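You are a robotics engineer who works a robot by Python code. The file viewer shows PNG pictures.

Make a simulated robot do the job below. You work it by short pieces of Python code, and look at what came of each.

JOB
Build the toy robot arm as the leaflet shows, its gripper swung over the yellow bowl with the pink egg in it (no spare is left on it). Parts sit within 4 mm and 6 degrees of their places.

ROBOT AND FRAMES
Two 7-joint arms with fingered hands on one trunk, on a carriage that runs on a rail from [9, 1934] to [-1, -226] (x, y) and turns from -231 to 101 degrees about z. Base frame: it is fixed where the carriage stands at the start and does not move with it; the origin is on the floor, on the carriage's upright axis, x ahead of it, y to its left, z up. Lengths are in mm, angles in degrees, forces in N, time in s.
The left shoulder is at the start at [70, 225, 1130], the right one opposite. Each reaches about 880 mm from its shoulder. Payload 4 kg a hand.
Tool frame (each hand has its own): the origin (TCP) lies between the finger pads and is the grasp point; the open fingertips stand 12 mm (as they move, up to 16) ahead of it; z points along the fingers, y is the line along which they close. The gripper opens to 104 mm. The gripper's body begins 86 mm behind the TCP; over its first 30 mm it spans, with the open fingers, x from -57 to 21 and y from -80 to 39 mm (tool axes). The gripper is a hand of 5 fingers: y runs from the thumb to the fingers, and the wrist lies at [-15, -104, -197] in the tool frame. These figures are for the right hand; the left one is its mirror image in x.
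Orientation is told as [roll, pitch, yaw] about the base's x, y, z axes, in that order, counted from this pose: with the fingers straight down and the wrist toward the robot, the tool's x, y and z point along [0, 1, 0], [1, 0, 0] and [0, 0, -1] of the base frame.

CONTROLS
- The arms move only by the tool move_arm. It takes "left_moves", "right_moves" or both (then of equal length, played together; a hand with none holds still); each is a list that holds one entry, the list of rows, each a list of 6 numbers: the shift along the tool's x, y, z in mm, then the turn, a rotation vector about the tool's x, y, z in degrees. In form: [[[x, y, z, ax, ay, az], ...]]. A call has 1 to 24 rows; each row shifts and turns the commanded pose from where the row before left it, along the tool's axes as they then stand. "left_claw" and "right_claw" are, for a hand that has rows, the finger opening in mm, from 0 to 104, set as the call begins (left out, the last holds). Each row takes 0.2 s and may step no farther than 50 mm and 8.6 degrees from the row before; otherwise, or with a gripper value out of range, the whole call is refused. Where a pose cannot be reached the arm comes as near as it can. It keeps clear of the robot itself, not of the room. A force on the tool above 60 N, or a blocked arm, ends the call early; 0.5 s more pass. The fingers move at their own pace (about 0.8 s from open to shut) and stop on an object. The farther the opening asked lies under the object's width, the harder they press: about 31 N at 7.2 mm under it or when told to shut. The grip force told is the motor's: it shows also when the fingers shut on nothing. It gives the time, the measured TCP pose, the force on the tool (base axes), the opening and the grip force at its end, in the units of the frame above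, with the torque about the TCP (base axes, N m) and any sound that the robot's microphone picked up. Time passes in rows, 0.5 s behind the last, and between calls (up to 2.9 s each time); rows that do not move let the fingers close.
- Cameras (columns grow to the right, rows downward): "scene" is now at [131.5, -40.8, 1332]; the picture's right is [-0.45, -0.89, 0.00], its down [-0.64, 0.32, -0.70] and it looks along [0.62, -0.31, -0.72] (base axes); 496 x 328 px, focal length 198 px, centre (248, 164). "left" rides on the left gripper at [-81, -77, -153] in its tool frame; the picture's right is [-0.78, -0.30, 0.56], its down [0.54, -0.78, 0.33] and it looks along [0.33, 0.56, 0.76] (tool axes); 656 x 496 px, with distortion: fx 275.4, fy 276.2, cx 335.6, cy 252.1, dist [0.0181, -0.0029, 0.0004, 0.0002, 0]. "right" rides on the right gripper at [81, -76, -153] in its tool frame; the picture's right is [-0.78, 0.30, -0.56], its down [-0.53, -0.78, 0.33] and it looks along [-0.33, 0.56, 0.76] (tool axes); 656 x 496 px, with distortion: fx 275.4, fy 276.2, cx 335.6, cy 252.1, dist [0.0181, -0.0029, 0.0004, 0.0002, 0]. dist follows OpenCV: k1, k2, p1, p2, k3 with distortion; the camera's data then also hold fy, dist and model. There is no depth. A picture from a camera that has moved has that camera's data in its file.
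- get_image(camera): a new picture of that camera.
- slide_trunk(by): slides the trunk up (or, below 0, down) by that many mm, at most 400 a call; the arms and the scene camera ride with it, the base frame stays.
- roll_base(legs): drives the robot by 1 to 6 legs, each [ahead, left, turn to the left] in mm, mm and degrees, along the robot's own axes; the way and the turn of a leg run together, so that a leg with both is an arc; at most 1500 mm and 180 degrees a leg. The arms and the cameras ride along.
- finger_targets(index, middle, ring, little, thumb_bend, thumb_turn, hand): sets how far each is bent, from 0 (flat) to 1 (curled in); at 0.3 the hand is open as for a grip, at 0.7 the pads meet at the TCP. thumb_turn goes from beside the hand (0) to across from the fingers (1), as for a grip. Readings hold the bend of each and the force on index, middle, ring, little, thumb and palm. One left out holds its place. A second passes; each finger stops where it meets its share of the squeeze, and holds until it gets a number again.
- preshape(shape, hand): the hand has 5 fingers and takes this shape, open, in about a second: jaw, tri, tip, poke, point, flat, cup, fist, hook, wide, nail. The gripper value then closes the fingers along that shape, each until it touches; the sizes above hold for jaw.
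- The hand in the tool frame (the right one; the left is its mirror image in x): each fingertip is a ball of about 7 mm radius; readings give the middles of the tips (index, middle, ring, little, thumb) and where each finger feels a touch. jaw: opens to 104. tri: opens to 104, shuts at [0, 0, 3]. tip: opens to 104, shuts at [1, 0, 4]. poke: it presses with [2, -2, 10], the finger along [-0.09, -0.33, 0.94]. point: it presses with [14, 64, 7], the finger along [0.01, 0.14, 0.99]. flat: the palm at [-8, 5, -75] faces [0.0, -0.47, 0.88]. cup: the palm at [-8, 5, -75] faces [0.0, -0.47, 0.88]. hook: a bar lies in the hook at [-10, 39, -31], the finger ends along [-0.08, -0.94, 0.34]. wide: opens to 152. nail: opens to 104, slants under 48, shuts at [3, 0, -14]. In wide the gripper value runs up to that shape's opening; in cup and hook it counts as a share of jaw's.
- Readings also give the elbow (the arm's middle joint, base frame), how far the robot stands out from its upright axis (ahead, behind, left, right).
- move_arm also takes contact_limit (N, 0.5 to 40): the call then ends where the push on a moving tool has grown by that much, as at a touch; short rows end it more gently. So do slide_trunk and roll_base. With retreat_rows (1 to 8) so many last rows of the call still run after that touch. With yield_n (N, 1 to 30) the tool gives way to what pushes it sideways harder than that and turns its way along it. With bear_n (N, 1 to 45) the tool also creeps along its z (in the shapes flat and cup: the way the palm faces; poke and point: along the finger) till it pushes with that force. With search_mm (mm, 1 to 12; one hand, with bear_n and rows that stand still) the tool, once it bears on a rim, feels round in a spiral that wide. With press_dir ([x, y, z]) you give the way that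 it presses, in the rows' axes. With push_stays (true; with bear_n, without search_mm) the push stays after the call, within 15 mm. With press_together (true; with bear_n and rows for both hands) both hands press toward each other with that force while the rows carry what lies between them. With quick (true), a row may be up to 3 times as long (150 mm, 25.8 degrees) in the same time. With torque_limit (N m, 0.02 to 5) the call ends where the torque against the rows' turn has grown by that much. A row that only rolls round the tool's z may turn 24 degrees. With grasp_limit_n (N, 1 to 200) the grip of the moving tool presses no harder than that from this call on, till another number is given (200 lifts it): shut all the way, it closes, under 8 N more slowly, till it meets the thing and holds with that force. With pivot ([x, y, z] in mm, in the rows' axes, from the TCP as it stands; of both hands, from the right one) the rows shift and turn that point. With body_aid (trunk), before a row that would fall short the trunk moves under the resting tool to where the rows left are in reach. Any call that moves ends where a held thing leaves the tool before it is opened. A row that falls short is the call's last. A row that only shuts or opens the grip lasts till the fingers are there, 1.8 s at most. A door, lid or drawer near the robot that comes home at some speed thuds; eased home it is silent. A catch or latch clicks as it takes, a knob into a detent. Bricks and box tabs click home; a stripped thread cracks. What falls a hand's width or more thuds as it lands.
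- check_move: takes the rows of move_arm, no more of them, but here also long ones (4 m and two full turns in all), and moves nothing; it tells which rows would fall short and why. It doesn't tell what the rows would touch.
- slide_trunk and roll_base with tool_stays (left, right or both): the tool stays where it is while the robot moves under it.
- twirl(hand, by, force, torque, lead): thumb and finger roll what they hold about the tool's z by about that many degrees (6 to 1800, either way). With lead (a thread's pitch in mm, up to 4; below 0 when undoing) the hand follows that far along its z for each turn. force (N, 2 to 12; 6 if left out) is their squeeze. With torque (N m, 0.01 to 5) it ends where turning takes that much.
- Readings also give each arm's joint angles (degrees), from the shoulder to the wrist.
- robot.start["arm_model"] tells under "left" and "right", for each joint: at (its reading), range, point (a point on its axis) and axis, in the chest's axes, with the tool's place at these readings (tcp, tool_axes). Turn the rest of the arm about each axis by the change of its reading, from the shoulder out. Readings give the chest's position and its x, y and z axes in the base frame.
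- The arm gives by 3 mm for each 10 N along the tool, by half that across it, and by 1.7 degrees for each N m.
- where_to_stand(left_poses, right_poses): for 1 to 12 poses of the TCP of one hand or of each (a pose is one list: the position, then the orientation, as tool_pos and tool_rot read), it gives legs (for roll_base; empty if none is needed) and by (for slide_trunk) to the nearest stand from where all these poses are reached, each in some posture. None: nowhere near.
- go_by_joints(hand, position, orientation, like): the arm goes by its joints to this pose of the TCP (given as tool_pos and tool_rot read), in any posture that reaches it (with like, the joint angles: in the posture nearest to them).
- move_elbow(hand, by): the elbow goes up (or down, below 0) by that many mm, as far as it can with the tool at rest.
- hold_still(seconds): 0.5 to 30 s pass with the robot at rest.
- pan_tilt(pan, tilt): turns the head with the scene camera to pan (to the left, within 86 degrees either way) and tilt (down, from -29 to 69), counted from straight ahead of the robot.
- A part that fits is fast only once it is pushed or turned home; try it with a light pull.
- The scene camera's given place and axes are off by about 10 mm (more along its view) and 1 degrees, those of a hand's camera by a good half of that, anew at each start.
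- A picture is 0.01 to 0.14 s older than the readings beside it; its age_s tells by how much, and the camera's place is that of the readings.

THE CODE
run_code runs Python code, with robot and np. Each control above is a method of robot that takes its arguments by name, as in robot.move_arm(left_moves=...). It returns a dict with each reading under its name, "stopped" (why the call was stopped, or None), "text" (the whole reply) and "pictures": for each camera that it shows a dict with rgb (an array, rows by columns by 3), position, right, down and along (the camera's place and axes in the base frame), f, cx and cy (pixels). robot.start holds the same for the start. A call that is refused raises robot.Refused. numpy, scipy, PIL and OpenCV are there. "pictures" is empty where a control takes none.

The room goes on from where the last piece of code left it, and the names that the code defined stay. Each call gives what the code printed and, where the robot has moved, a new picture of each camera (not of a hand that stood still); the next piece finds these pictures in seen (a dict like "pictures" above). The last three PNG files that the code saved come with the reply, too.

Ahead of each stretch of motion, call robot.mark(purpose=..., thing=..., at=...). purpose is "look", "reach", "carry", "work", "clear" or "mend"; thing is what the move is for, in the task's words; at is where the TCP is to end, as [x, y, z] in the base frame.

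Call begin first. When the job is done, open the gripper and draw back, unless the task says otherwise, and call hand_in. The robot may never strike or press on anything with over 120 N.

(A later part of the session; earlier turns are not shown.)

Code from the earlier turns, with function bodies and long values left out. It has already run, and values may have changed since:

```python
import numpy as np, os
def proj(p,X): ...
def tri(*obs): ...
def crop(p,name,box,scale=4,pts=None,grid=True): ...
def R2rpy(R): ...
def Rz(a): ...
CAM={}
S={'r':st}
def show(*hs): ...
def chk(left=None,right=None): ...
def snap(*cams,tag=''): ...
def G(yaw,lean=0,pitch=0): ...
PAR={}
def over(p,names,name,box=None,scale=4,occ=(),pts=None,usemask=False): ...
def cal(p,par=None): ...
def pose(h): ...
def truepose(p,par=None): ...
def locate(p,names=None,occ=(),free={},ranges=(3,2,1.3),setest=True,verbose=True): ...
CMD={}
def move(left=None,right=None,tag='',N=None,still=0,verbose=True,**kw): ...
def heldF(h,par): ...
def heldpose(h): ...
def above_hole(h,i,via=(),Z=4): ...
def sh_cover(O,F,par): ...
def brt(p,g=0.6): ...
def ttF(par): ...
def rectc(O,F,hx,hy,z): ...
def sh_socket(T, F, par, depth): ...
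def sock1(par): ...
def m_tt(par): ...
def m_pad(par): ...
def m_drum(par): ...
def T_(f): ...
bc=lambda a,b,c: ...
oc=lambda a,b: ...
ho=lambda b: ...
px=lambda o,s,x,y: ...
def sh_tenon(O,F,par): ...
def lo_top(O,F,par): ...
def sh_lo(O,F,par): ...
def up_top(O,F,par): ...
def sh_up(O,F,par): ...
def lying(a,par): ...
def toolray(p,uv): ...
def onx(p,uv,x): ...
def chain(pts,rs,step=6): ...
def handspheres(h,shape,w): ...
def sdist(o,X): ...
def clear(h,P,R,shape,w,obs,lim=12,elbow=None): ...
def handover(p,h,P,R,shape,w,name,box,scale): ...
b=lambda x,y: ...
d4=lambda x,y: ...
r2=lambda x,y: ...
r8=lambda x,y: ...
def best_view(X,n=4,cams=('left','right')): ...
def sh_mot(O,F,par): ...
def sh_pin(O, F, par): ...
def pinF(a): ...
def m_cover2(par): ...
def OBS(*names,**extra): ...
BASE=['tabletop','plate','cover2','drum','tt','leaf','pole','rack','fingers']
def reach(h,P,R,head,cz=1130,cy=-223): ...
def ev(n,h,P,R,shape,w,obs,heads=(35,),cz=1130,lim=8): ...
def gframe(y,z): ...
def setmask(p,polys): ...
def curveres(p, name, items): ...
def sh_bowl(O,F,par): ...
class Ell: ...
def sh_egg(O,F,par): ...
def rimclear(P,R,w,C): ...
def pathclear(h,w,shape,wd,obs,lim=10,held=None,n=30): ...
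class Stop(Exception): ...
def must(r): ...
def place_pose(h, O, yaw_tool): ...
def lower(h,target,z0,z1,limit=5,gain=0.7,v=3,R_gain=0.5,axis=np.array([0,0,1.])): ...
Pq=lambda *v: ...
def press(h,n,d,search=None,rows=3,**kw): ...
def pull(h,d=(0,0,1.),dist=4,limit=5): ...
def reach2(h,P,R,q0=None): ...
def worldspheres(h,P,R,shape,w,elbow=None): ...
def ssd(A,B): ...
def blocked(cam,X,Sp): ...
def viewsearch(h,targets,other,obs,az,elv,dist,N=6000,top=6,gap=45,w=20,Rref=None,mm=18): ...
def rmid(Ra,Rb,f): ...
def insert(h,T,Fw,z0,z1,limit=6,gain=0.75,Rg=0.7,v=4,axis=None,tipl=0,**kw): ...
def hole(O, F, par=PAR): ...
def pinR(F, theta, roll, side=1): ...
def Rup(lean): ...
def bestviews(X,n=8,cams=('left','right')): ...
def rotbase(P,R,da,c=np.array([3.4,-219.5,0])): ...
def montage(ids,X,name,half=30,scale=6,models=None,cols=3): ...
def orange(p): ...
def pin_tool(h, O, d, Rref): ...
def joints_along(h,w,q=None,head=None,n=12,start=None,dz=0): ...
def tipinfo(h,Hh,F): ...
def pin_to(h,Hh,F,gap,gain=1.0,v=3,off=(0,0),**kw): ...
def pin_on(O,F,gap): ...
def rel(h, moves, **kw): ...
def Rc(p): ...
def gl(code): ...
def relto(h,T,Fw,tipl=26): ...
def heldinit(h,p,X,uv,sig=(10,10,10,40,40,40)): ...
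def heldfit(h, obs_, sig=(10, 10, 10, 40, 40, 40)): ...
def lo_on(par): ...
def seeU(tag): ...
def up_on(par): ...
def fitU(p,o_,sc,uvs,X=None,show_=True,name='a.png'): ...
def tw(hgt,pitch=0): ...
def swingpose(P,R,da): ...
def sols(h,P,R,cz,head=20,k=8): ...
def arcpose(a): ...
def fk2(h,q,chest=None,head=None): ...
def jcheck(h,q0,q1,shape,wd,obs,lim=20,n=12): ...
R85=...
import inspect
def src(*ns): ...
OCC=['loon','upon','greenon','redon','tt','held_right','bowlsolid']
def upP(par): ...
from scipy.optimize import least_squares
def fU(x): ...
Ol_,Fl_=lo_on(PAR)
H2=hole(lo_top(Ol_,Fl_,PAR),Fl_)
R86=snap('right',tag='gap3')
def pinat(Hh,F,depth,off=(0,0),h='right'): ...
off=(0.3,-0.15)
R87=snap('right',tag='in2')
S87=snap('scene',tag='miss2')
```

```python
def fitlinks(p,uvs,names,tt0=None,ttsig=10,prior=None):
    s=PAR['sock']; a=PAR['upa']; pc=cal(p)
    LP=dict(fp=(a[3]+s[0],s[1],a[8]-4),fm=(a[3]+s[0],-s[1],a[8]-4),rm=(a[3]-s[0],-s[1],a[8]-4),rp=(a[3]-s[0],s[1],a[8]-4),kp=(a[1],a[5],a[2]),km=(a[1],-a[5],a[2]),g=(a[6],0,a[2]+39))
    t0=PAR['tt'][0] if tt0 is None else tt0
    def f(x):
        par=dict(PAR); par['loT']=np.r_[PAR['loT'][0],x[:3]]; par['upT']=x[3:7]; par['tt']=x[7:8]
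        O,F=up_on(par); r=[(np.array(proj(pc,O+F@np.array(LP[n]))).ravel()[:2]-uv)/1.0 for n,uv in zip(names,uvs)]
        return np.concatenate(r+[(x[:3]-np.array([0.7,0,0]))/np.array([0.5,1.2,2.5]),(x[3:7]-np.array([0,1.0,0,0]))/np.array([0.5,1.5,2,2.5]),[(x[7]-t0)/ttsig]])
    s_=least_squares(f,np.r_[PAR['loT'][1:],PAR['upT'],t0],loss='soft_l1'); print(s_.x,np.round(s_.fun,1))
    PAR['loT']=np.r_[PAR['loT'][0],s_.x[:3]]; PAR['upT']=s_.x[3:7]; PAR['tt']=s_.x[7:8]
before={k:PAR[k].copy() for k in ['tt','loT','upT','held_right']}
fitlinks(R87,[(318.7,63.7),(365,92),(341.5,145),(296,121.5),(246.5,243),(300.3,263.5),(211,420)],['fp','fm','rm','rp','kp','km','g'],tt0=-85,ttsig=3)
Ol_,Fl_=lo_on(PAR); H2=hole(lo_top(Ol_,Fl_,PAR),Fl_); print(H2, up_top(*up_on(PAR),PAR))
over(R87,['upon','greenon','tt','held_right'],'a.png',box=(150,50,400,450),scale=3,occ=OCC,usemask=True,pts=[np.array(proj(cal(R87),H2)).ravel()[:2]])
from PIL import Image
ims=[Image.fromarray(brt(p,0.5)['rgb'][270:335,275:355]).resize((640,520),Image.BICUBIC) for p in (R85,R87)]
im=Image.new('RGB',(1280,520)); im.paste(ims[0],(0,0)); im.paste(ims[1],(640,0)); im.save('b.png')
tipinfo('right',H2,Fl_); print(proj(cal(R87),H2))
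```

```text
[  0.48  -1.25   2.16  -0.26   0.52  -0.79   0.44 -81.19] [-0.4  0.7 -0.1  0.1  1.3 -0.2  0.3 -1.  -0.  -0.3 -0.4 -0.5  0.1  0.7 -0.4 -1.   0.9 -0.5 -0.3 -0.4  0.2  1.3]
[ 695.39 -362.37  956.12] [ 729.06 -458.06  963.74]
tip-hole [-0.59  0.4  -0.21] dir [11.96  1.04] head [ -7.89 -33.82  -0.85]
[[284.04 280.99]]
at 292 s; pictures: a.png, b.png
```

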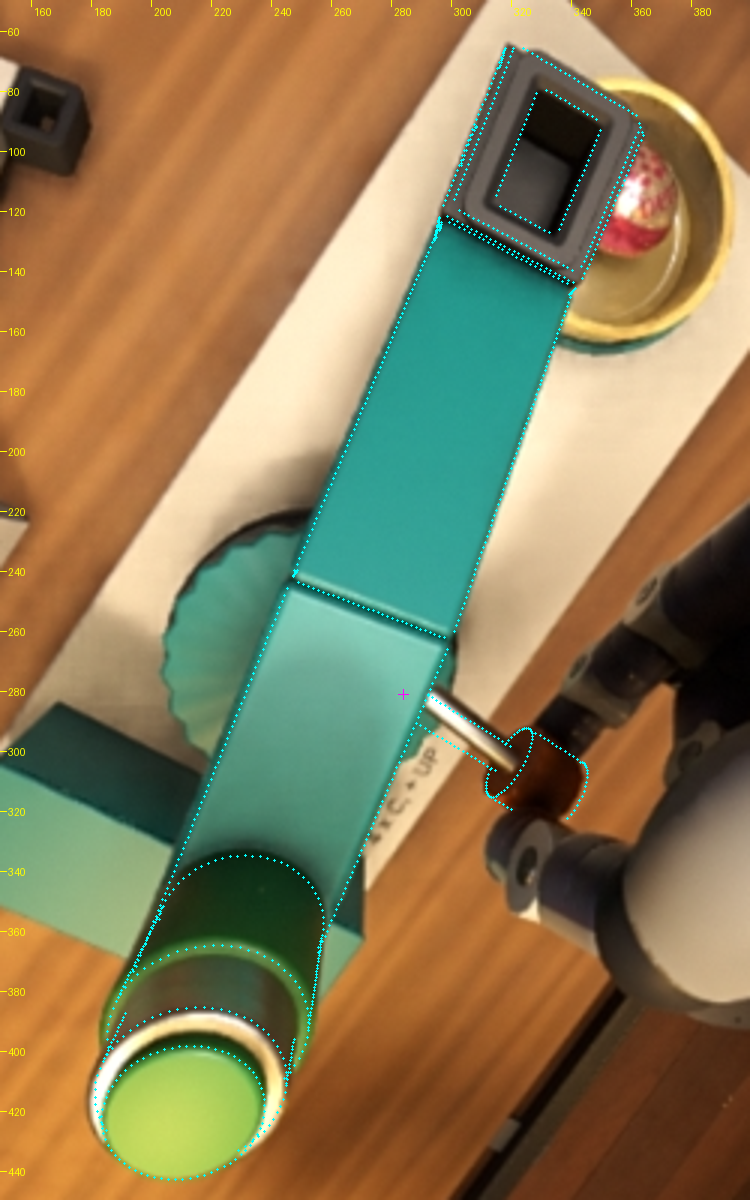

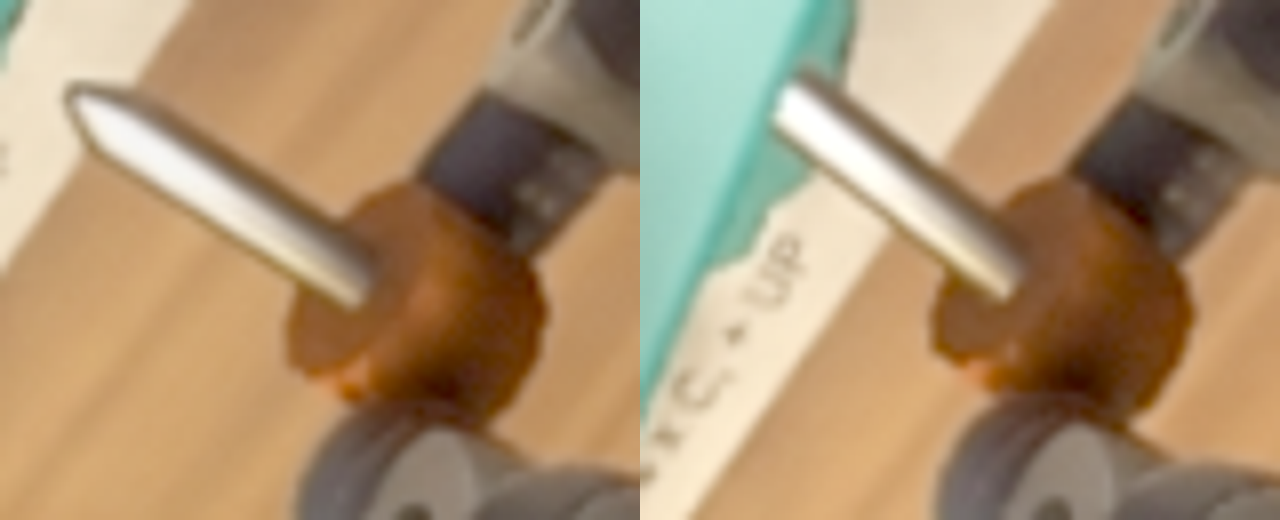

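```python
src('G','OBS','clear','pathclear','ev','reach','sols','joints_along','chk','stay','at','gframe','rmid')
print(BASE, pose('left')[0],R2rpy(pose('left')[1])); show('left')
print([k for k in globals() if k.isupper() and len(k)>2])
```

```text
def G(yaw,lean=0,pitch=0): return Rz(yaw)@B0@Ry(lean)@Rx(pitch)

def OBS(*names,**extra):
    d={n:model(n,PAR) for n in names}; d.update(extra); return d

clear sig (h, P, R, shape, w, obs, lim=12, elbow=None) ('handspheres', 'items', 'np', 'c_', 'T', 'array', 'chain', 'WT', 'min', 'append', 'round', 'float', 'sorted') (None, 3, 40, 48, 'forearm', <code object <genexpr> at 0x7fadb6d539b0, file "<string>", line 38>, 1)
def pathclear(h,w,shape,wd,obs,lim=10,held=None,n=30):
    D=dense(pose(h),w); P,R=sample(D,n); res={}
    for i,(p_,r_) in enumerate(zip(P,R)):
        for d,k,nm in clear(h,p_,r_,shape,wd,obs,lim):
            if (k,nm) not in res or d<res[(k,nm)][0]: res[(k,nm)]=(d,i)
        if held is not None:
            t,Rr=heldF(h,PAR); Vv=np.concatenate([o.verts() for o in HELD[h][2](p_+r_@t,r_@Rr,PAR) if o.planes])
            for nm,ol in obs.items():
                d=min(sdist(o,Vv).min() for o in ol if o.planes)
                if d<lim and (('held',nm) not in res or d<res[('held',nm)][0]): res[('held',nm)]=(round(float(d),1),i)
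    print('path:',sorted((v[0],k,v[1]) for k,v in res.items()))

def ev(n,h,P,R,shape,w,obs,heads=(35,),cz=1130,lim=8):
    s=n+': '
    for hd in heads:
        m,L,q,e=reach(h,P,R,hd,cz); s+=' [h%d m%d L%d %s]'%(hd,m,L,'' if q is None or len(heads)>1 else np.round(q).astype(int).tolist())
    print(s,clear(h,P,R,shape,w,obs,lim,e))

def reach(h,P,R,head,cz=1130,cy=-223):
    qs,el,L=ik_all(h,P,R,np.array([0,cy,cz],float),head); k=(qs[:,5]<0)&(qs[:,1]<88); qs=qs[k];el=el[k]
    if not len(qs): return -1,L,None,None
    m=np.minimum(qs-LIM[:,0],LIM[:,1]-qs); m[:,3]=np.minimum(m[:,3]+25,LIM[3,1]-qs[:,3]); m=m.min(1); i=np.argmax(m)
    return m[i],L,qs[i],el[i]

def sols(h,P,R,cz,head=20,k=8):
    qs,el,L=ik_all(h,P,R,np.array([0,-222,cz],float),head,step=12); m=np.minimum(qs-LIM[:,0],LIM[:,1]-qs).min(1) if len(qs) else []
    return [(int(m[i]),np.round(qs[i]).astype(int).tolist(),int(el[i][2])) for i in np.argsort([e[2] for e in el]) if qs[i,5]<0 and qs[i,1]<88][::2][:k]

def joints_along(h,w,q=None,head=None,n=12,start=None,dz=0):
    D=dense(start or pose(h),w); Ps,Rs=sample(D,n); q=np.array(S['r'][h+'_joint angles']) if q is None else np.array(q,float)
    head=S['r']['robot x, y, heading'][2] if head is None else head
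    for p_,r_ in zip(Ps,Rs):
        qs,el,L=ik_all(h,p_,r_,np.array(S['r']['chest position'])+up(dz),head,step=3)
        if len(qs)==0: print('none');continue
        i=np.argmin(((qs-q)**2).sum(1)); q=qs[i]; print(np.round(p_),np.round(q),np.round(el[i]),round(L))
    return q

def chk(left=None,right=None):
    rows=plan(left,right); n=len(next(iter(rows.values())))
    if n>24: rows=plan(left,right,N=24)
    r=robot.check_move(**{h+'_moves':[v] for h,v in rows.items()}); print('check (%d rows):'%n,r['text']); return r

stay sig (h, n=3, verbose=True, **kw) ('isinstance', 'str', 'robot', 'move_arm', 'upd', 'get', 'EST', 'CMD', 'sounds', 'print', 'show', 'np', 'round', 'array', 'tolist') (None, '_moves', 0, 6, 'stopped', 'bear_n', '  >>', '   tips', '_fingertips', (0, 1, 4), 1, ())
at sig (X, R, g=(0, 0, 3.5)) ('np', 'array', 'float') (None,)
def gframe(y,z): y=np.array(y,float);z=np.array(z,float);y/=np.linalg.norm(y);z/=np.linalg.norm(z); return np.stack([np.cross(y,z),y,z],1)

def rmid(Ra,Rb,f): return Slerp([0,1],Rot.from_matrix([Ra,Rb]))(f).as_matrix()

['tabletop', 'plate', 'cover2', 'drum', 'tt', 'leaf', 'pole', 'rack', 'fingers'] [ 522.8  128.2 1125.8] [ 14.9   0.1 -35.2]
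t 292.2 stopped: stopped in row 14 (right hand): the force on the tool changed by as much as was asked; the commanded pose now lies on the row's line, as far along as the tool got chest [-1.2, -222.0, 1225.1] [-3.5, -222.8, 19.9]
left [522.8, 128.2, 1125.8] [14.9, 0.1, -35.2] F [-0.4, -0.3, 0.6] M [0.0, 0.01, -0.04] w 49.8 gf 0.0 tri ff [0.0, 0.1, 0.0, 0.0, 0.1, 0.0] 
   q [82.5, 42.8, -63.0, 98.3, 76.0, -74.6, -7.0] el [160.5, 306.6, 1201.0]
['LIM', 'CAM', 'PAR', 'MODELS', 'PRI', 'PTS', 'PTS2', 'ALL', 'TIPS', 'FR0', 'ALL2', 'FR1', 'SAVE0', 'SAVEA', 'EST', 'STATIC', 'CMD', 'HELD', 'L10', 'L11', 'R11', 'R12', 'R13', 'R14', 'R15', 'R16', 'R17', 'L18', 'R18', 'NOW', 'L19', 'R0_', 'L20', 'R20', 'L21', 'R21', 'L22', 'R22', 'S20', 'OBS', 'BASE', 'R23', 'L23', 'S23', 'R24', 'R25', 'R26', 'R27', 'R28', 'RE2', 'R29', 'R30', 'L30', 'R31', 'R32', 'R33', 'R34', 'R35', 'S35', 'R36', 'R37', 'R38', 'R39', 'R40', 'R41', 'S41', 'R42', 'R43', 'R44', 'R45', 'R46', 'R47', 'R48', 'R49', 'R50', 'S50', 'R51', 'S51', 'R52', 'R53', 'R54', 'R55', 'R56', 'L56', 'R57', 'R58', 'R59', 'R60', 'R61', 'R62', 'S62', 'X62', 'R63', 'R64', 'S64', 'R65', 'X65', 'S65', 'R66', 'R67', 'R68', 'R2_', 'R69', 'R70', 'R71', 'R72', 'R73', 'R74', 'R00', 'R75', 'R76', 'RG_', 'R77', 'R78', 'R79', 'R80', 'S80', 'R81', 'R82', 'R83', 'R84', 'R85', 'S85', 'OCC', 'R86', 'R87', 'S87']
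at 292 s; pictures: none, as the robot has not moved
```

```python
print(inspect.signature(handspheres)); hs=handspheres('right','tip',14); print(type(hs), list(hs.keys()) if isinstance(hs,dict) else np.array(hs).shape)
print({k:np.round(np.array(v),0).tolist()[:3] for k,v in hs.items()} if isinstance(hs,dict) else hs)
print(CAM)
```

```text
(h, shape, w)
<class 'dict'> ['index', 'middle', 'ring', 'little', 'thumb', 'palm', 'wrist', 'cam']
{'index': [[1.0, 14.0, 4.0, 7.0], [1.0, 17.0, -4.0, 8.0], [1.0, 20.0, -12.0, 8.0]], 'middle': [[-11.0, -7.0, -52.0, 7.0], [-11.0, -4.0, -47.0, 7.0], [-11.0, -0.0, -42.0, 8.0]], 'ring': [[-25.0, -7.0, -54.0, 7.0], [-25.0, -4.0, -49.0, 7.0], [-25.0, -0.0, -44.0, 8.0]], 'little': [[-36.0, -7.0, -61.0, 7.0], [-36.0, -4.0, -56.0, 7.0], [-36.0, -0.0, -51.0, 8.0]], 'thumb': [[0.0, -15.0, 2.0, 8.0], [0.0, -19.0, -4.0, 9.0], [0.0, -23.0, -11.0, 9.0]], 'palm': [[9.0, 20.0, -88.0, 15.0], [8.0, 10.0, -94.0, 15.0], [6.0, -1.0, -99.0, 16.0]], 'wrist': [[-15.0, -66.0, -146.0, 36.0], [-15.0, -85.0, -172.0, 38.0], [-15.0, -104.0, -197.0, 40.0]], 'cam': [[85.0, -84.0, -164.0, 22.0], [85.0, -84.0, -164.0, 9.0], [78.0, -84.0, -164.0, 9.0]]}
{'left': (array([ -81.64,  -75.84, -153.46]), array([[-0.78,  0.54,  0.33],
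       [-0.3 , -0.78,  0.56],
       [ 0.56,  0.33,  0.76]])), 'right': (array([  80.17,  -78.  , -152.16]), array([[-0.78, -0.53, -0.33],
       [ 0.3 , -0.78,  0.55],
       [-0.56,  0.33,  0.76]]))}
at 292 s; pictures: none, as the robot has not moved
```

```python
def hsW(h,P,R,shape,w):
    A=np.concatenate([np.array(v,float) for v in handspheres(h,shape,w).values()]); return np.c_[P+A[:,:3]@R.T,A[:,3]]
def rayclear(C,X,Sp,stop=4):
    d=X-C; L=np.linalg.norm(d); d=d/L; t=np.clip((Sp[:,:3]-C)@d,30,L-stop); return (np.linalg.norm(Sp[:,:3]-(C+t[:,None]*d),axis=1)-Sp[:,3]).min()
def spdist(A,B): return (np.linalg.norm(A[:,None,:3]-B[None,:,:3],axis=2)-A[:,None,3]-B[None,:,3]).min()
PR,RR=pose('right'); SR=hsW('right',PR,RR,'tip',14)
obsT=OBS(*BASE,'loon','upon','greenon','redon','bowlsolid')
cz=S['r']['chest position'][2]
res=[]
import itertools
for yaw,lean,pit in itertools.product((-110,-90,-70,-50,-30),(-20,0,20,40),(0,20,40,60)):
    R=G(yaw,lean,pit)
    for C in itertools.product((570,600,630),(-250,-220,-190),(990,1020,1050)):
        C=np.array(C,float); P=C-R@CAM['left'][0]
        v=CAM['left'][1].T@(R.T@(H2-C)); 
        if v[2]<0: continue
        u=335+275*v[0]/v[2]; w_=252+276*v[1]/v[2]
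        if not(60<u<600 and 60<w_<440): continue
        SL=hsW('left',P,R,'tri',50); dr=spdist(SL,SR)
        if dr<30: continue
        rc=min(rayclear(C,H2-Fl_[:,1]*k,np.r_[SR,SL]) for k in (0,12))
        if rc<4: continue
        if clear('left',P,R,'tri',50,obsT,22): continue
        d=(H2-C); L=np.linalg.norm(d)
        res.append((L,yaw,lean,pit,C,P,round(u),round(w_),round(dr),round(rc),round(np.degrees(np.arcsin(d@Fl_[:,1]/L))),round(np.degrees(np.arccos(abs(d@RR[:,2])/L)))))
res.sort(key=lambda r:r[0]); print(len(res))
for r in res[:45]:
    m,L,q,e=reach('left',r[5],G(*r[1:4]),20,cz); print(round(r[0]),r[1:4],r[4],np.round(r[5]),r[6:],round(m),round(L))
```

```text
25
160 (-50, 0, 0) [ 630. -250. 1050.] [ 741. -256.  897.] (399, 89, 94, 10, 16, 90) -1 731
183 (-70, 20, 0) [ 630. -220. 1050.] [ 777. -247.  934.] (373, 66, 96, 12, 12, 84) -1 732
195 (-50, 0, 0) [ 600. -220. 1050.] [ 711. -226.  897.] (363, 61, 98, 8, 21, 85) -1 696
200 (-110, 40, 40) [ 600. -190.  990.] [ 773. -210.  915.] (97, 81, 80, 10, 18, 65) -1 697
207 (-90, 40, 0) [ 630. -190. 1050.] [ 791. -266.  985.] (366, 96, 86, 13, 9, 79) -1 713
207 (-70, 0, 0) [ 630. -190. 1050.] [ 733. -233.  897.] (328, 77, 96, 13, 9, 79) -1 748
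207 (-110, 40, 40) [ 600. -190. 1020.] [ 773. -210.  945.] (158, 69, 80, 10, 17, 73) -1 692
212 (-70, 40, 0) [ 570. -220. 1050.] [ 747. -236.  985.] (362, 99, 75, 4, 28, 85) 1 648
212 (-50, 0, 0) [ 570. -220. 1050.] [ 681. -226.  897.] (324, 76, 84, 4, 28, 85) -1 667
216 (-90, 40, 20) [ 570. -190.  990.] [ 742. -209.  912.] (181, 85, 74, 7, 25, 68) -1 665
218 (-110, 20, 40) [ 600. -190. 1050.] [ 739. -198.  922.] (116, 111, 77, 9, 17, 80) -1 723
218 (-90, 20, 20) [ 600. -190. 1050.] [ 735. -209.  918.] (217, 79, 81, 9, 17, 80) -1 717
218 (-70, 20, 0) [ 600. -190. 1050.] [ 747. -217.  934.] (335, 70, 100, 9, 17, 80) -1 696
223 (-110, 40, 40) [ 570. -190. 1020.] [ 743. -210.  945.] (173, 119, 68, 6, 24, 74) -1 664
223 (-90, -20, 0) [ 570. -190. 1020.] [ 594. -266.  848.] (70, 157, 56, 6, 24, 74) -1 735
223 (-90, 40, 20) [ 570. -190. 1020.] [ 742. -209.  942.] (230, 84, 77, 6, 24, 74) -1 659
223 (-70, 20, 0) [ 570. -190. 1020.] [ 717. -217.  904.] (273, 82, 84, 6, 24, 74) -1 673
233 (-110, 20, 40) [ 570. -190. 1050.] [ 709. -198.  922.] (120, 157, 68, 6, 23, 81) -1 695
233 (-110, 40, 40) [ 570. -190. 1050.] [ 743. -210.  975.] (215, 106, 72, 6, 23, 81) -1 660
233 (-90, -20, 0) [ 570. -190. 1050.] [ 594. -266.  878.] (118, 193, 45, 6, 23, 81) -1 728
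233 (-90, 20, 20) [ 570. -190. 1050.] [ 705. -209.  918.] (204, 118, 72, 6, 23, 81) -1 688
233 (-90, 40, 20) [ 570. -190. 1050.] [ 742. -209.  972.] (273, 84, 83, 6, 23, 81) -1 655
233 (-70, -20, 0) [ 570. -190. 1050.] [ 619. -253.  878.] (207, 125, 60, 6, 23, 81) -1 705
233 (-70, 20, 0) [ 570. -190. 1050.] [ 717. -217.  934.] (310, 102, 85, 6, 23, 81) -1 668
233 (-70, 40, 0) [ 570. -190. 1050.] [ 747. -206.  985.] (353, 64, 102, 6, 23, 81) 6 640
at 292 s; pictures: none, as the robot has not moved
```

```python
ch_=np.array(S['r']['chest position']); 
res=[]
for yaw,lean,pit in itertools.product((-110,-90,-70,-50,-30,-10),(0,15,30,45,60,75),(-20,0,20,40,60)):
    R=G(yaw,lean,pit)
    for C in itertools.product((540,570,600),(-280,-250,-220,-190),(990,1020,1050,1080)):
        C=np.array(C,float); P=C-R@CAM['left'][0]
        v=CAM['left'][1].T@(R.T@(H2-C)); 
        if v[2]<0: continue
        u=335+275*v[0]/v[2]; w_=252+276*v[1]/v[2]
        if not(60<u<600 and 50<w_<440): continue
        W=P+R@np.array([15,-104,-197.]); sh=ch_+Rz(20)@np.array([0,225,0.])
        SL=hsW('left',P,R,'tri',50); dr=spdist(SL,SR)
        if dr<30: continue
        rc=min(rayclear(C,H2-Fl_[:,1]*k,np.r_[SR,SL]) for k in (0,8))
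        if rc<3: continue
        d=(H2-C); L=np.linalg.norm(d)
        res.append((L,yaw,lean,pit,C,P,round(u),round(w_),round(dr),round(rc),round(np.degrees(np.arcsin(d@Fl_[:,1]/L))),round(np.degrees(np.arccos(abs(d@RR[:,2])/L))),np.linalg.norm(W-sh)))
res.sort(key=lambda r:r[0]); print(len(res), min(r[-1] for r in res))
n=0
for r in res:
    if r[-1]>720: continue
    if clear('left',r[5],G(*r[1:4]),'tri',50,obsT,20): continue
    m,L,q,e=reach('left',r[5],G(*r[1:4]),20,cz)
    if m<4: continue
    print(round(r[0]),r[1:4],r[4],np.round(r[5]),r[6:-1],round(m),round(L),np.round(q)); n+=1
    if n>30: break
```

```text
938 614.4163304043788
157 (-10, 0, -20) [ 600. -280. 1050.] [ 736. -221.  932.] (578, 137, 78, 5, 31, 82) 6 633 [ 73. -17. -89.  40.  32. -36.  53.]
177 (-10, 0, -20) [ 600. -280. 1080.] [ 736. -221.  962.] (588, 188, 80, 5, 27, 76) 7 627 [ 76. -16. -88.  44.  35. -39.  53.]
180 (-50, 60, -20) [ 570. -250. 1020.] [ 759. -253. 1032.] (434, 68, 63, 3, 35, 83) 6 619 [ 78. -17. -92.  48.  14. -26.   8.]
180 (-30, 0, -20) [ 570. -250. 1020.] [ 718. -241.  902.] (430, 100, 96, 3, 35, 83) 8 638 [ 71. -15. -91.  37.  66. -22.  11.]
180 (-30, 15, -20) [ 570. -250. 1020.] [ 732. -217.  927.] (448, 59, 103, 3, 35, 83) 9 629 [ 73. -14. -90.  43.  43. -28.  22.]
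183 (-70, 75, -20) [ 600. -220. 1020.] [ 770. -290. 1068.] (451, 64, 54, 11, 22, 77) 5 632 [ 79. -18. -92.  41.  24.  -2. -19.]
193 (-70, 60, 0) [ 570. -220.  990.] [ 759. -232.  984.] (311, 62, 64, 8, 30, 71) 6 629 [ 74. -17. -88.  43.  28. -26. -19.]
193 (-50, 30, -20) [ 570. -220.  990.] [ 749. -231.  928.] (358, 71, 84, 8, 30, 71) 5 646 [ 73. -18. -89.  31.  80. -17. -39.]
193 (-50, 45, -20) [ 570. -220.  990.] [ 758. -224.  964.] (364, 53, 83, 8, 30, 71) 8 631 [ 74. -15. -90.  42.  37. -18.  -7.]
193 (-50, 45, -20) [ 570. -250. 1050.] [ 758. -254. 1024.] (467, 110, 76, 4, 33, 89) 5 629 [ 81. -18. -91.  43.  43. -23.  -6.]
193 (-50, 60, -20) [ 570. -250. 1050.] [ 759. -253. 1062.] (492, 57, 73, 4, 33, 89) 7 615 [ 81. -16. -91.  50.  19. -28.   5.]
193 (-30, 0, -20) [ 570. -250. 1050.] [ 718. -241.  932.] (452, 143, 101, 4, 33, 89) 10 631 [ 74. -13. -90.  42.  64. -25.  16.]
193 (-30, 15, -20) [ 570. -250. 1050.] [ 732. -217.  957.] (482, 98, 111, 4, 33, 89) 10 623 [ 76. -13. -90.  46.  45. -31.  22.]
193 (-10, 0, -20) [ 570. -250. 1050.] [ 706. -191.  932.] (576, 81, 119, 4, 33, 89) 16 597 [ 72.  -7. -88.  58.  26. -43.  58.]
195 (-30, 0, -20) [ 600. -220. 1050.] [ 748. -211.  932.] (533, 97, 133, 11, 21, 85) 5 652 [ 75. -18. -89.  26.  89. -23. -13.]
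200 (-90, 75, 0) [ 570. -220. 1020.] [ 739. -296. 1059.] (425, 125, 36, 7, 29, 78) 10 608 [ 77. -13. -89.  53.  29. -12. -31.]
200 (-70, 60, 0) [ 570. -220. 1020.] [ 759. -232. 1014.] (361, 50, 73, 7, 29, 78) 7 623 [ 79. -16. -92.  46.  33. -27. -16.]
200 (-70, 75, -20) [ 570. -220. 1020.] [ 740. -290. 1068.] (451, 113, 45, 7, 29, 78) 11 604 [ 77. -12. -89.  55.   9. -10.  -7.]
200 (-50, 30, -20) [ 570. -220. 1020.] [ 749. -231.  958.] (402, 91, 91, 7, 29, 78) 7 640 [ 76. -16. -89.  36.  75. -20. -31.]
200 (-50, 45, -20) [ 570. -220. 1020.] [ 758. -224.  994.] (414, 60, 92, 7, 29, 78) 10 624 [ 77. -13. -89.  45.  40. -21.  -8.]
200 (-30, 0, -20) [ 570. -220. 1020.] [ 718. -211.  902.] (462, 62, 124, 7, 29, 78) 12 631 [ 72. -11. -93.  42.  68. -21.  11.]
207 (-90, 75, -20) [ 600. -190. 1020.] [ 735. -314. 1068.] (460, 155, 33, 13, 17, 73) 7 635 [  76.  -16.  -83.   39.  152.  -24. -158.]
207 (-90, 75, 0) [ 600. -190. 1020.] [ 769. -266. 1059.] (398, 57, 71, 13, 17, 73) 9 627 [ 78. -14. -88.  44.  71.  -7. -73.]
207 (-70, 60, -20) [ 600. -190. 1020.] [ 777. -257. 1032.] (417, 77, 84, 13, 17, 73) 5 645 [  78.  -18.  -87.   32.  123.  -13. -111.]
209 (-50, 30, -20) [ 570. -250. 1080.] [ 749. -261. 1018.] (476, 166, 85, 5, 30, 83) 4 638 [ 82. -19. -90.  37.  75. -24. -24.]
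209 (-50, 45, -20) [ 570. -250. 1080.] [ 758. -254. 1054.] (515, 115, 81, 5, 30, 83) 6 625 [ 84. -17. -90.  45.  46. -25.  -8.]
209 (-30, 0, -20) [ 570. -250. 1080.] [ 718. -241.  962.] (470, 179, 105, 5, 30, 83) 11 624 [ 77. -12. -90.  45.  64. -27.  18.]
209 (-30, 0, 0) [ 570. -250. 1080.] [ 676. -217.  927.] (409, 85, 99, 5, 30, 83) 7 635 [ 78. -16. -88.  39.  74. -48.   7.]
209 (-30, 15, -20) [ 570. -250. 1080.] [ 732. -217.  987.] (511, 131, 120, 5, 30, 83) 11 618 [ 79. -12. -89.  49.  47. -33.  22.]
209 (-30, 30, -20) [ 570. -250. 1080.] [ 742. -199. 1018.] (549, 65, 122, 5, 30, 83) 11 611 [ 81. -12. -88.  52.  34. -40.  21.]
209 (-10, 0, -20) [ 570. -250. 1080.] [ 706. -191.  962.] (585, 132, 120, 5, 30, 83) 17 590 [ 77.  -6. -92.  60.  32. -44.  61.]
at 292 s; pictures: none, as the robot has not moved
```

```python
RLv=G(-32,8,-18); Cv=np.array([575,-243,1045.]); PLv=Cv-RLv@CAM['left'][0]
print(PLv, reach('left',PLv,RLv,20,cz)[:3])
wl=[((pose('left')[0]+PLv)/2+np.array([10,0,25.]),rmid(pose('left')[1],RLv,0.5),30,60),(PLv,RLv,20)]
pathclear('left',wl,'tri',50,obsT,40)
PR,RR=pose('right')
wr=[(PR-np.array([9,0,0.]),RR,2)]
chk(left=wl,right=wr)
```

```text
[ 728.26 -223.34  935.04] (np.float64(8.502462914875366), np.float64(634.411304909844), array([ 75.15, -14.5 , -89.72,  39.7 ,  62.05, -27.35,   9.14]))
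path: []
check (20 rows): every row is in reach
left fingertips at the last pose, as now bent (base frame): [[750.0, -249.0, 940.0], [759.0, -234.0, 943.0], [717.0, -196.0, 990.0], [720.0, -186.0, 996.0], [703.0, -206.0, 923.0]]
right fingertips at the last pose, as now bent (base frame): [[648.0, -369.0, 947.0], [637.0, -399.0, 1003.0], [620.0, -402.0, 1010.0], [608.0, -403.0, 1014.0], [648.0, -349.0, 966.0]]
at 292 s; pictures: scene
```

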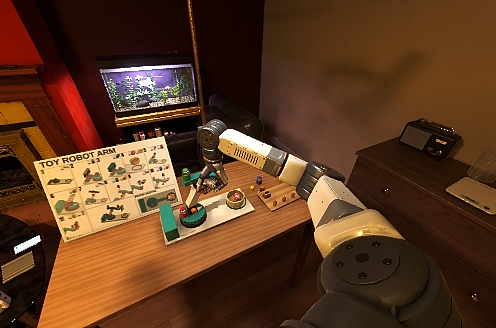

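```python
robot.mark(purpose='mend',thing='pin 2: back off and view the hole from the side',at=[float(x) for x in PLv])
if CMD.get('right') is not None: print(CMD['right'][0],PR)
must(move(left=wl,right=wr,still=1))
L88,R88=snap('left','right',tag='side2'); R88['mask']=R85['mask']
crop(brt(L88,0.7),'a.png',(0,0,656,496),2)
```

```text
(off target by [-2.33  1.19  0.99] 0.3 )
t 296.7 stopped: None chest [-1.0, -221.2, 1228.0] [-3.5, -222.7, 19.9]
left [729.8, -221.8, 935.1] [8.4, -17.7, -34.5] F [-0.6, 0.1, 0.7] M [0.03, -0.03, 0.01] w 49.8 gf 0.1 tri ff [0.0, 0.0, 0.1, 0.1, 0.1, 0.0] 
   q [72.8, -14.9, -83.9, 38.6, 58.7, -29.0, 5.7] el [315.4, 20.4, 1134.9]
right [645.9, -362.7, 959.5] [2.2, 40.8, -89.4] F [0.4, -0.4, -0.2] M [-0.02, -0.01, -0.01] w 13.1 gf 12.2 tip ff [11.8, 0.0, 0.1, 0.0, 11.6, 0.0] 
   q [47.9, 55.5, -38.5, 92.2, 69.0, -100.7, 134.4] el [383.5, -610.9, 1103.7]
at 297 s; pictures: scene, right, left, a.png
```

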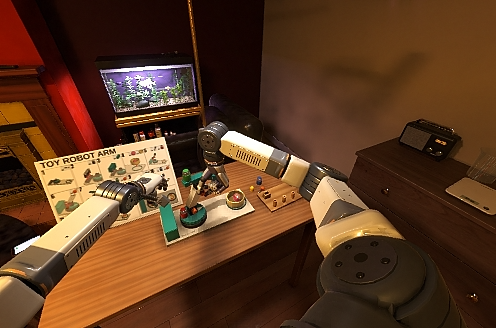

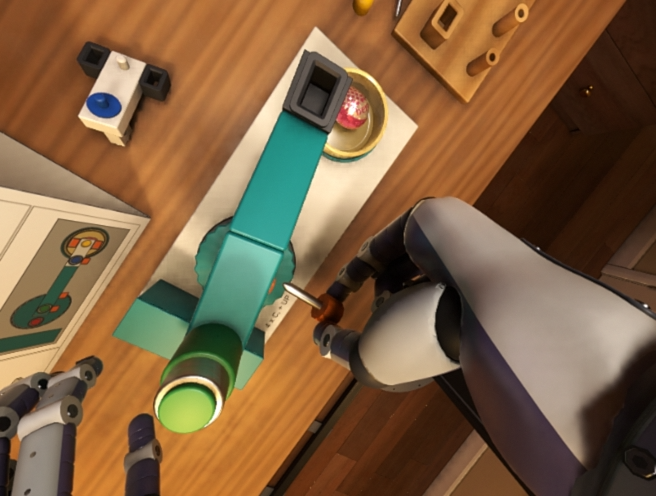

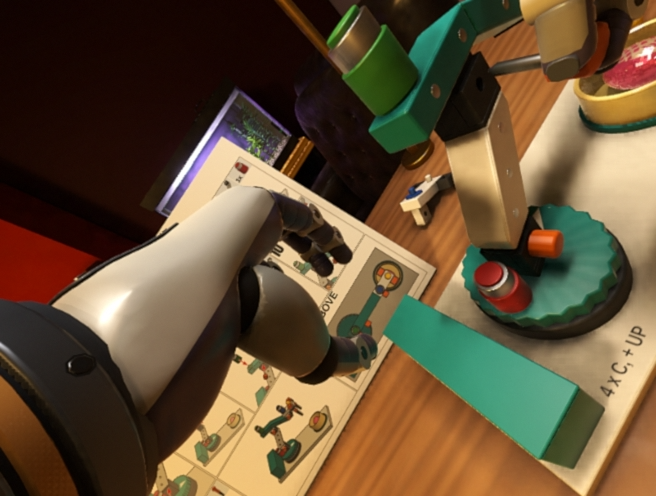

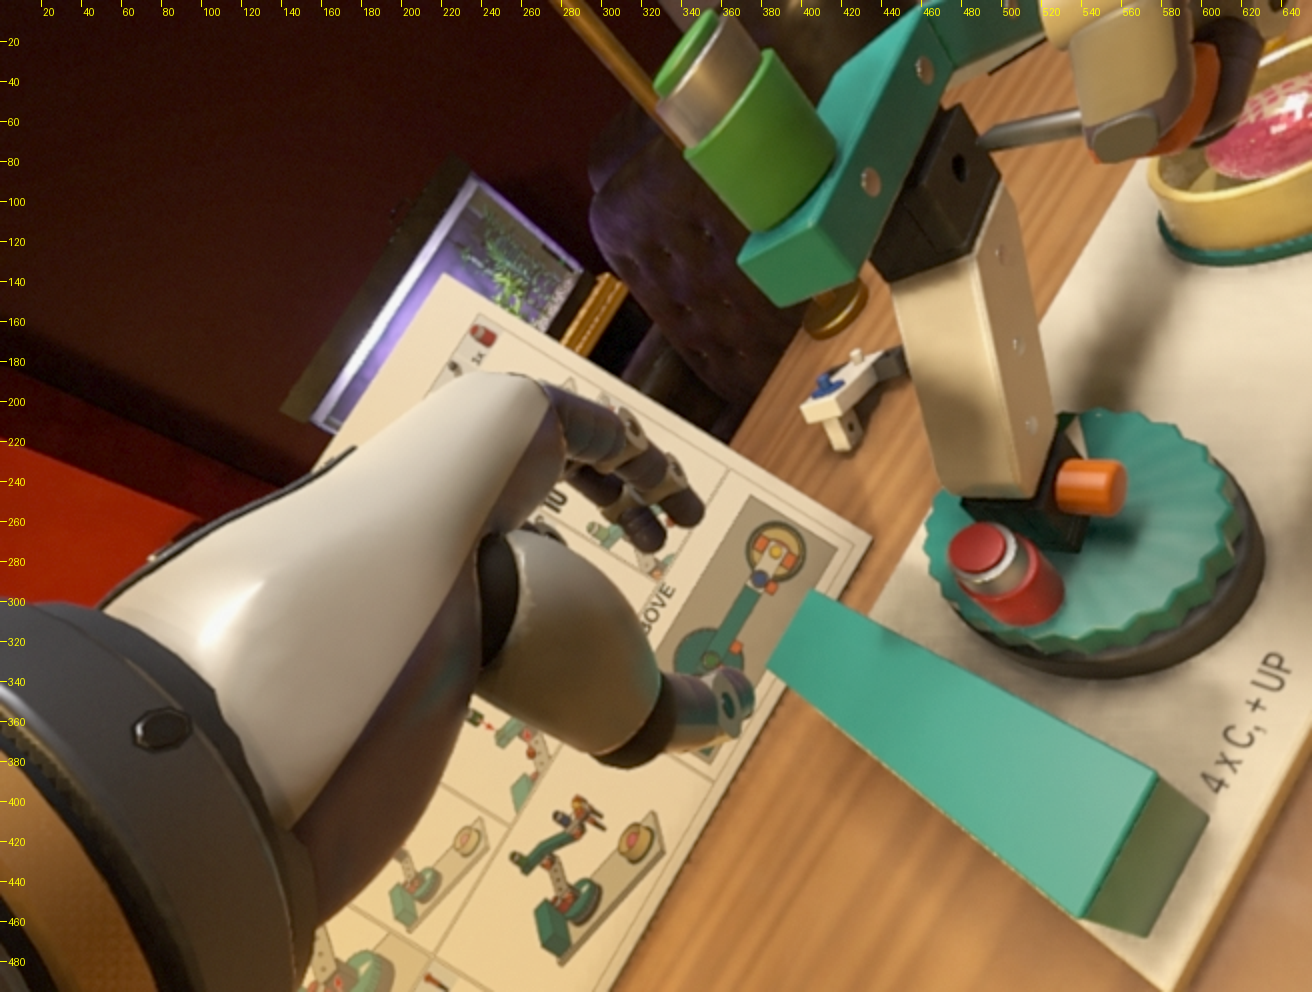

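```python
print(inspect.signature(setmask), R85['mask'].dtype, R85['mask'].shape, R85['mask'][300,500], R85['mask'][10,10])
import cv2
def mkmask(polys):
    m=np.zeros((496,656),np.uint8)
    for pl in polys: cv2.fillPoly(m,[np.array(pl,np.int32)],1)
    return m
mL=mkmask([[(0,295),(50,295),(175,215),(235,180),(280,188),(330,205),(360,250),(335,285),(300,285),(335,330),(385,330),(385,370),(330,392),(270,375),(235,360),(215,420),(160,470),(160,496),(0,496)],[(515,0),(656,0),(656,30),(625,75),(545,88),(480,82),(480,60),(530,48)]])
inv=bool(R85['mask'][300,500])
L88['mask']=(mL>0) if inv else (mL==0)
L88['mask']=L88['mask'].astype(R85['mask'].dtype) if R85['mask'].dtype==bool else (L88['mask']*R85['mask'].max()).astype(R85['mask'].dtype)
OCC=['loon','upon','greenon','redon','tt','bowlsolid','cover2','pin1']
locate(L88,['plate','leaf','cover2','drum'],occ=OCC,ranges=(8,5,3,2,1.3))
mR=mkmask([[(0,370),(60,365),(105,352),(105,496),(0,496)],[(122,410),(165,410),(165,496),(122,496)]])>0
R88['mask']=(R85['mask'].astype(bool)|mR).astype(R85['mask'].dtype) if inv else (R85['mask'].astype(bool)&~mR)
locate(R88,['plate','leaf','cover2','drum'],occ=OCC,ranges=(6,4,3,2,1.3))
over(L88,['plate','leaf','cover2','drum','tt','loon','upon','greenon','redon','pin1'],'a.png',box=(320,0,656,496),scale=2.5,occ=OCC,usemask=True)
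over(brt(L88,0.5),['loon','upon'],'b.png',box=(425,15,585,145),scale=8,occ=OCC)
over(brt(R88,0.6),['held_right','upon'],'c.png',box=(245,250,365,340),scale=10,occ=[])
```

```text
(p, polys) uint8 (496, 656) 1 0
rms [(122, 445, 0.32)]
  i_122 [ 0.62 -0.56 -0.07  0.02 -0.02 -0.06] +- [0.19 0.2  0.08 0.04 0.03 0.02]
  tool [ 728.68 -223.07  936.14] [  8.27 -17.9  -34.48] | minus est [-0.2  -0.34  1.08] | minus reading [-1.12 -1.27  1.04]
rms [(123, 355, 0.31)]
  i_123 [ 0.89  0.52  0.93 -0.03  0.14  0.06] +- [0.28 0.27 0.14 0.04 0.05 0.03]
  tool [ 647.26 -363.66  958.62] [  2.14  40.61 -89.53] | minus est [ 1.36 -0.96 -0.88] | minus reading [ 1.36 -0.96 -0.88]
at 297 s; pictures: a.png, b.png, c.png
```

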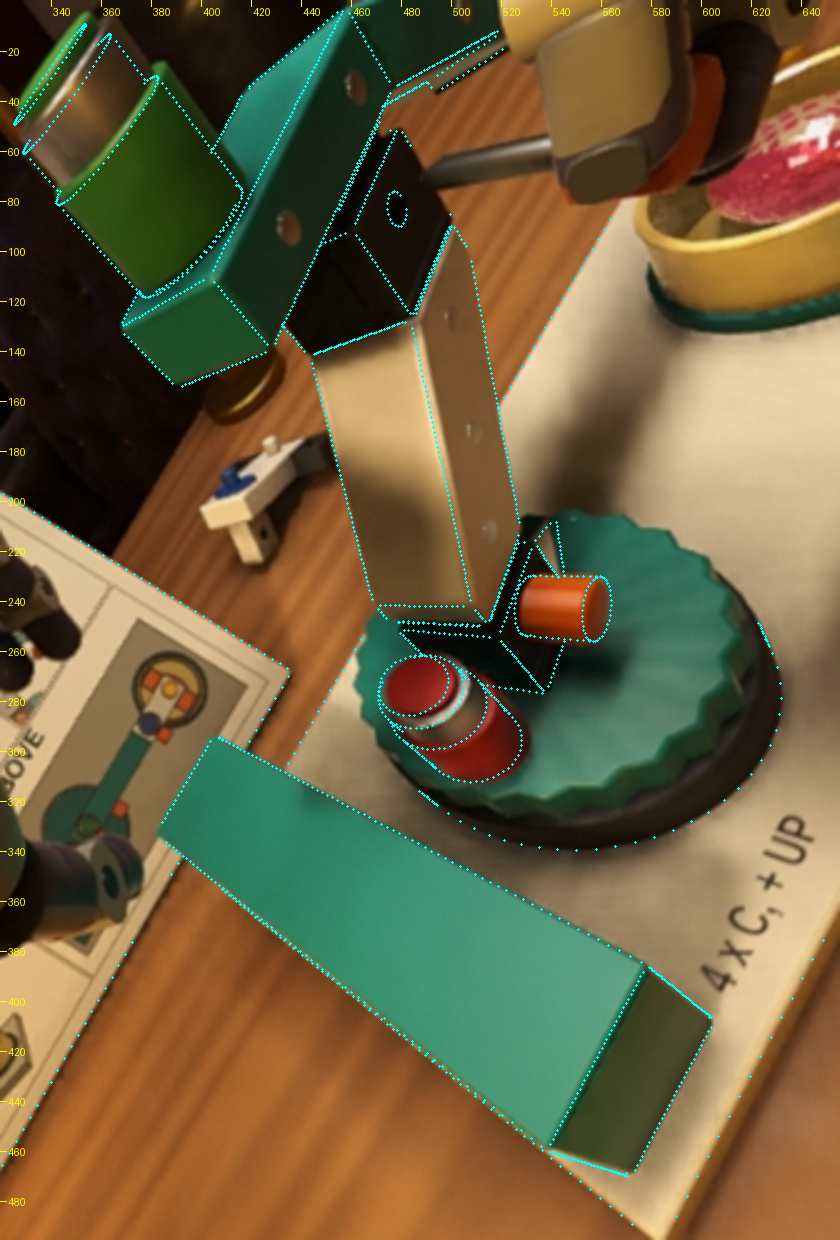

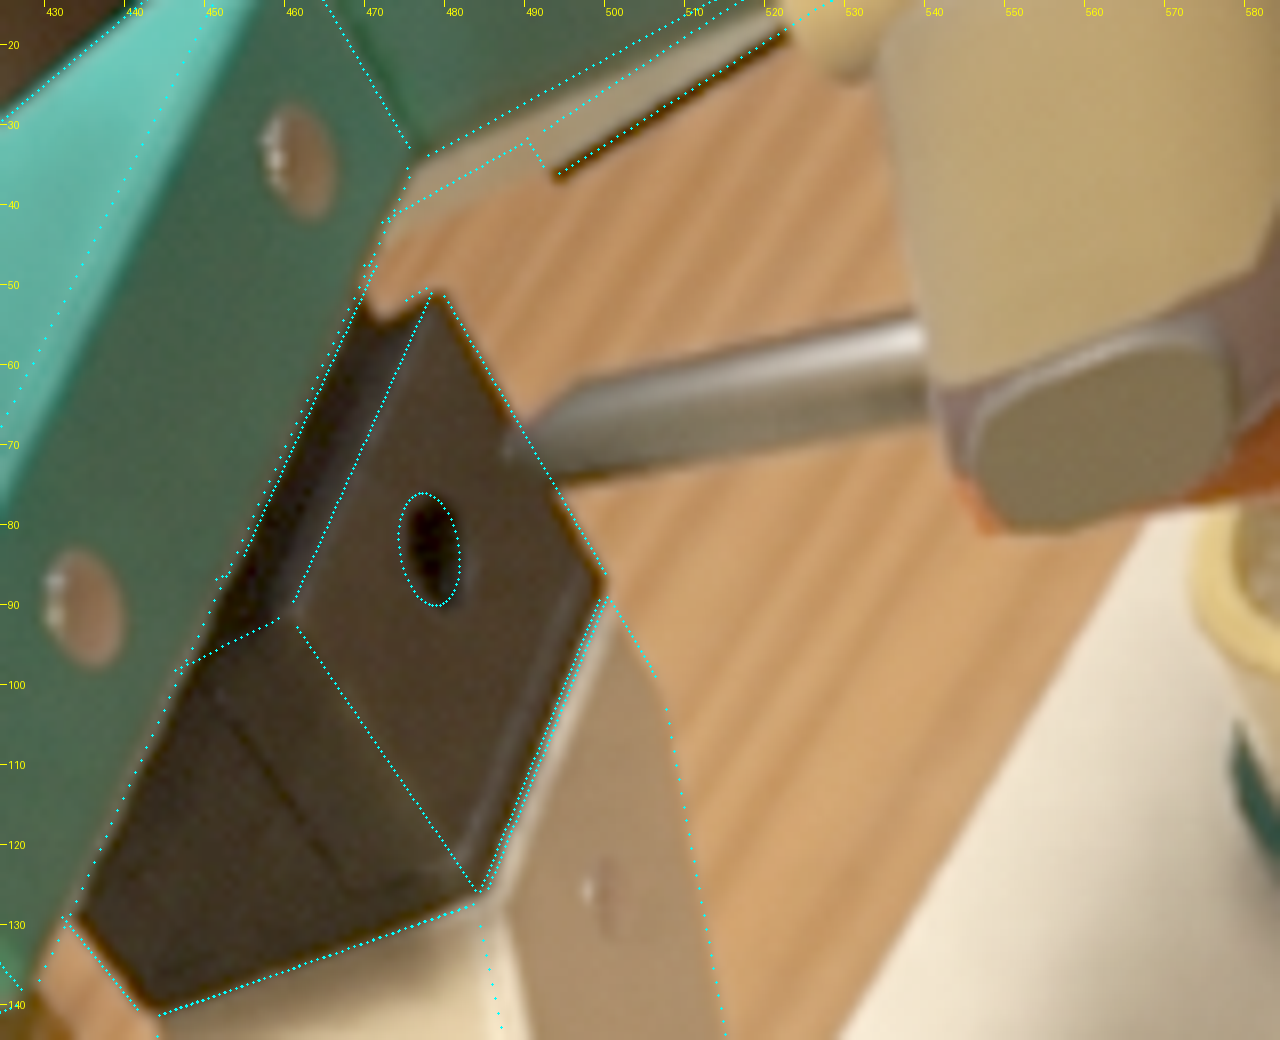

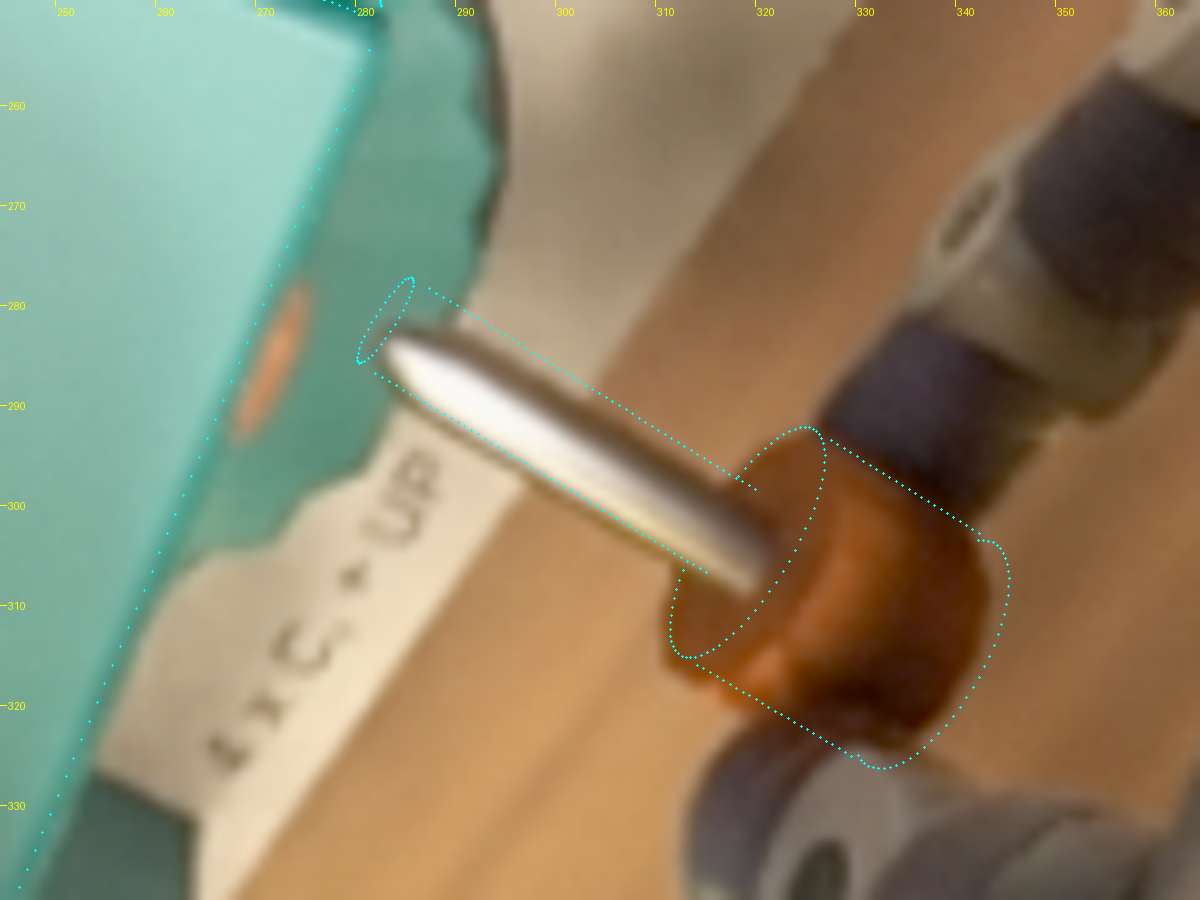

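```python
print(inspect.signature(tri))
def pinfit(h,obs_,sig=(2,2,2,8,8,8)):
    # obs_: list of (picture, tip pixel or None, [axis pixels], root pixel or None)
    P,R=truepose(obs_[0][0]); pcs=[cal(o[0]) for o in obs_]
    def f_(x):
        par=dict(PAR); par['held_'+h]=x; t,Rr=heldF(h,par); O=P+R@t; d=R@Rr[:,2]; out=[]
        for pc,o in zip(pcs,obs_):
            A=np.array(proj(pc,O+d*35)).ravel()[:2]; B=np.array(proj(pc,O+d*7.5)).ravel()[:2]; n=np.array([B[1]-A[1],A[0]-B[0]]); n/=np.linalg.norm(n)
            if o[1] is not None: out+=list((A-o[1])/0.6)
            for u in o[2]: out.append((np.array(u)-A)@n/0.4)
            if len(o)>3 and o[3] is not None: out+=list((B-o[3])/1.5)
        return np.r_[out,x/np.array(sig)]
    s_=least_squares(f_,PAR['held_'+h],loss='soft_l1'); PAR['held_'+h]=s_.x; print(s_.x,np.round(s_.fun[:-6],1))
print('before',proj(cal(L88),heldpose('right')[0]+heldpose('right')[1][:,2]*35)); tipinfo('right',H2,Fl_)
pinfit('right',[(R88,(282.3,283.4),[(302.2,295.3),(315,302.8)],(319.8,305.8)),(L88,(487.3,70.7),[(497,68.6),(539,60.6)])])
tipinfo('right',H2,Fl_)
t_,Rr_=heldF('right',PAR); print(t_,Rr_[:,2])
PAR_=dict(PAR); PAR_['tt']=before['tt']; PAR_['loT']=before['loT']; Ob,Fb=lo_on(PAR_); Hb=hole(lo_top(Ob,Fb,PAR_),Fb)
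P_,R_=truepose(R86); print('first try tip-hole',Fb.T@(P_+R_@(t_+Rr_[:,2]*35)-Hb))
P_,R_=truepose(R87); print('at stop tip-hole',Fl_.T@(P_+R_@(t_+Rr_[:,2]*35)-H2))
```

```text
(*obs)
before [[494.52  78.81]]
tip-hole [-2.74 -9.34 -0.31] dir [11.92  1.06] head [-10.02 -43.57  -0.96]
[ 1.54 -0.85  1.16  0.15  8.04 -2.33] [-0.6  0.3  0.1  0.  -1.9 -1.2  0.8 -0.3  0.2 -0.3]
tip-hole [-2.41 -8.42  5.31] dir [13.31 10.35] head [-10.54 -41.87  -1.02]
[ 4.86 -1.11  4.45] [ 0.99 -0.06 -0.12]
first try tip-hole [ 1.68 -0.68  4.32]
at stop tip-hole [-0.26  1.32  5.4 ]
at 297 s; pictures: none, as the robot has not moved
```

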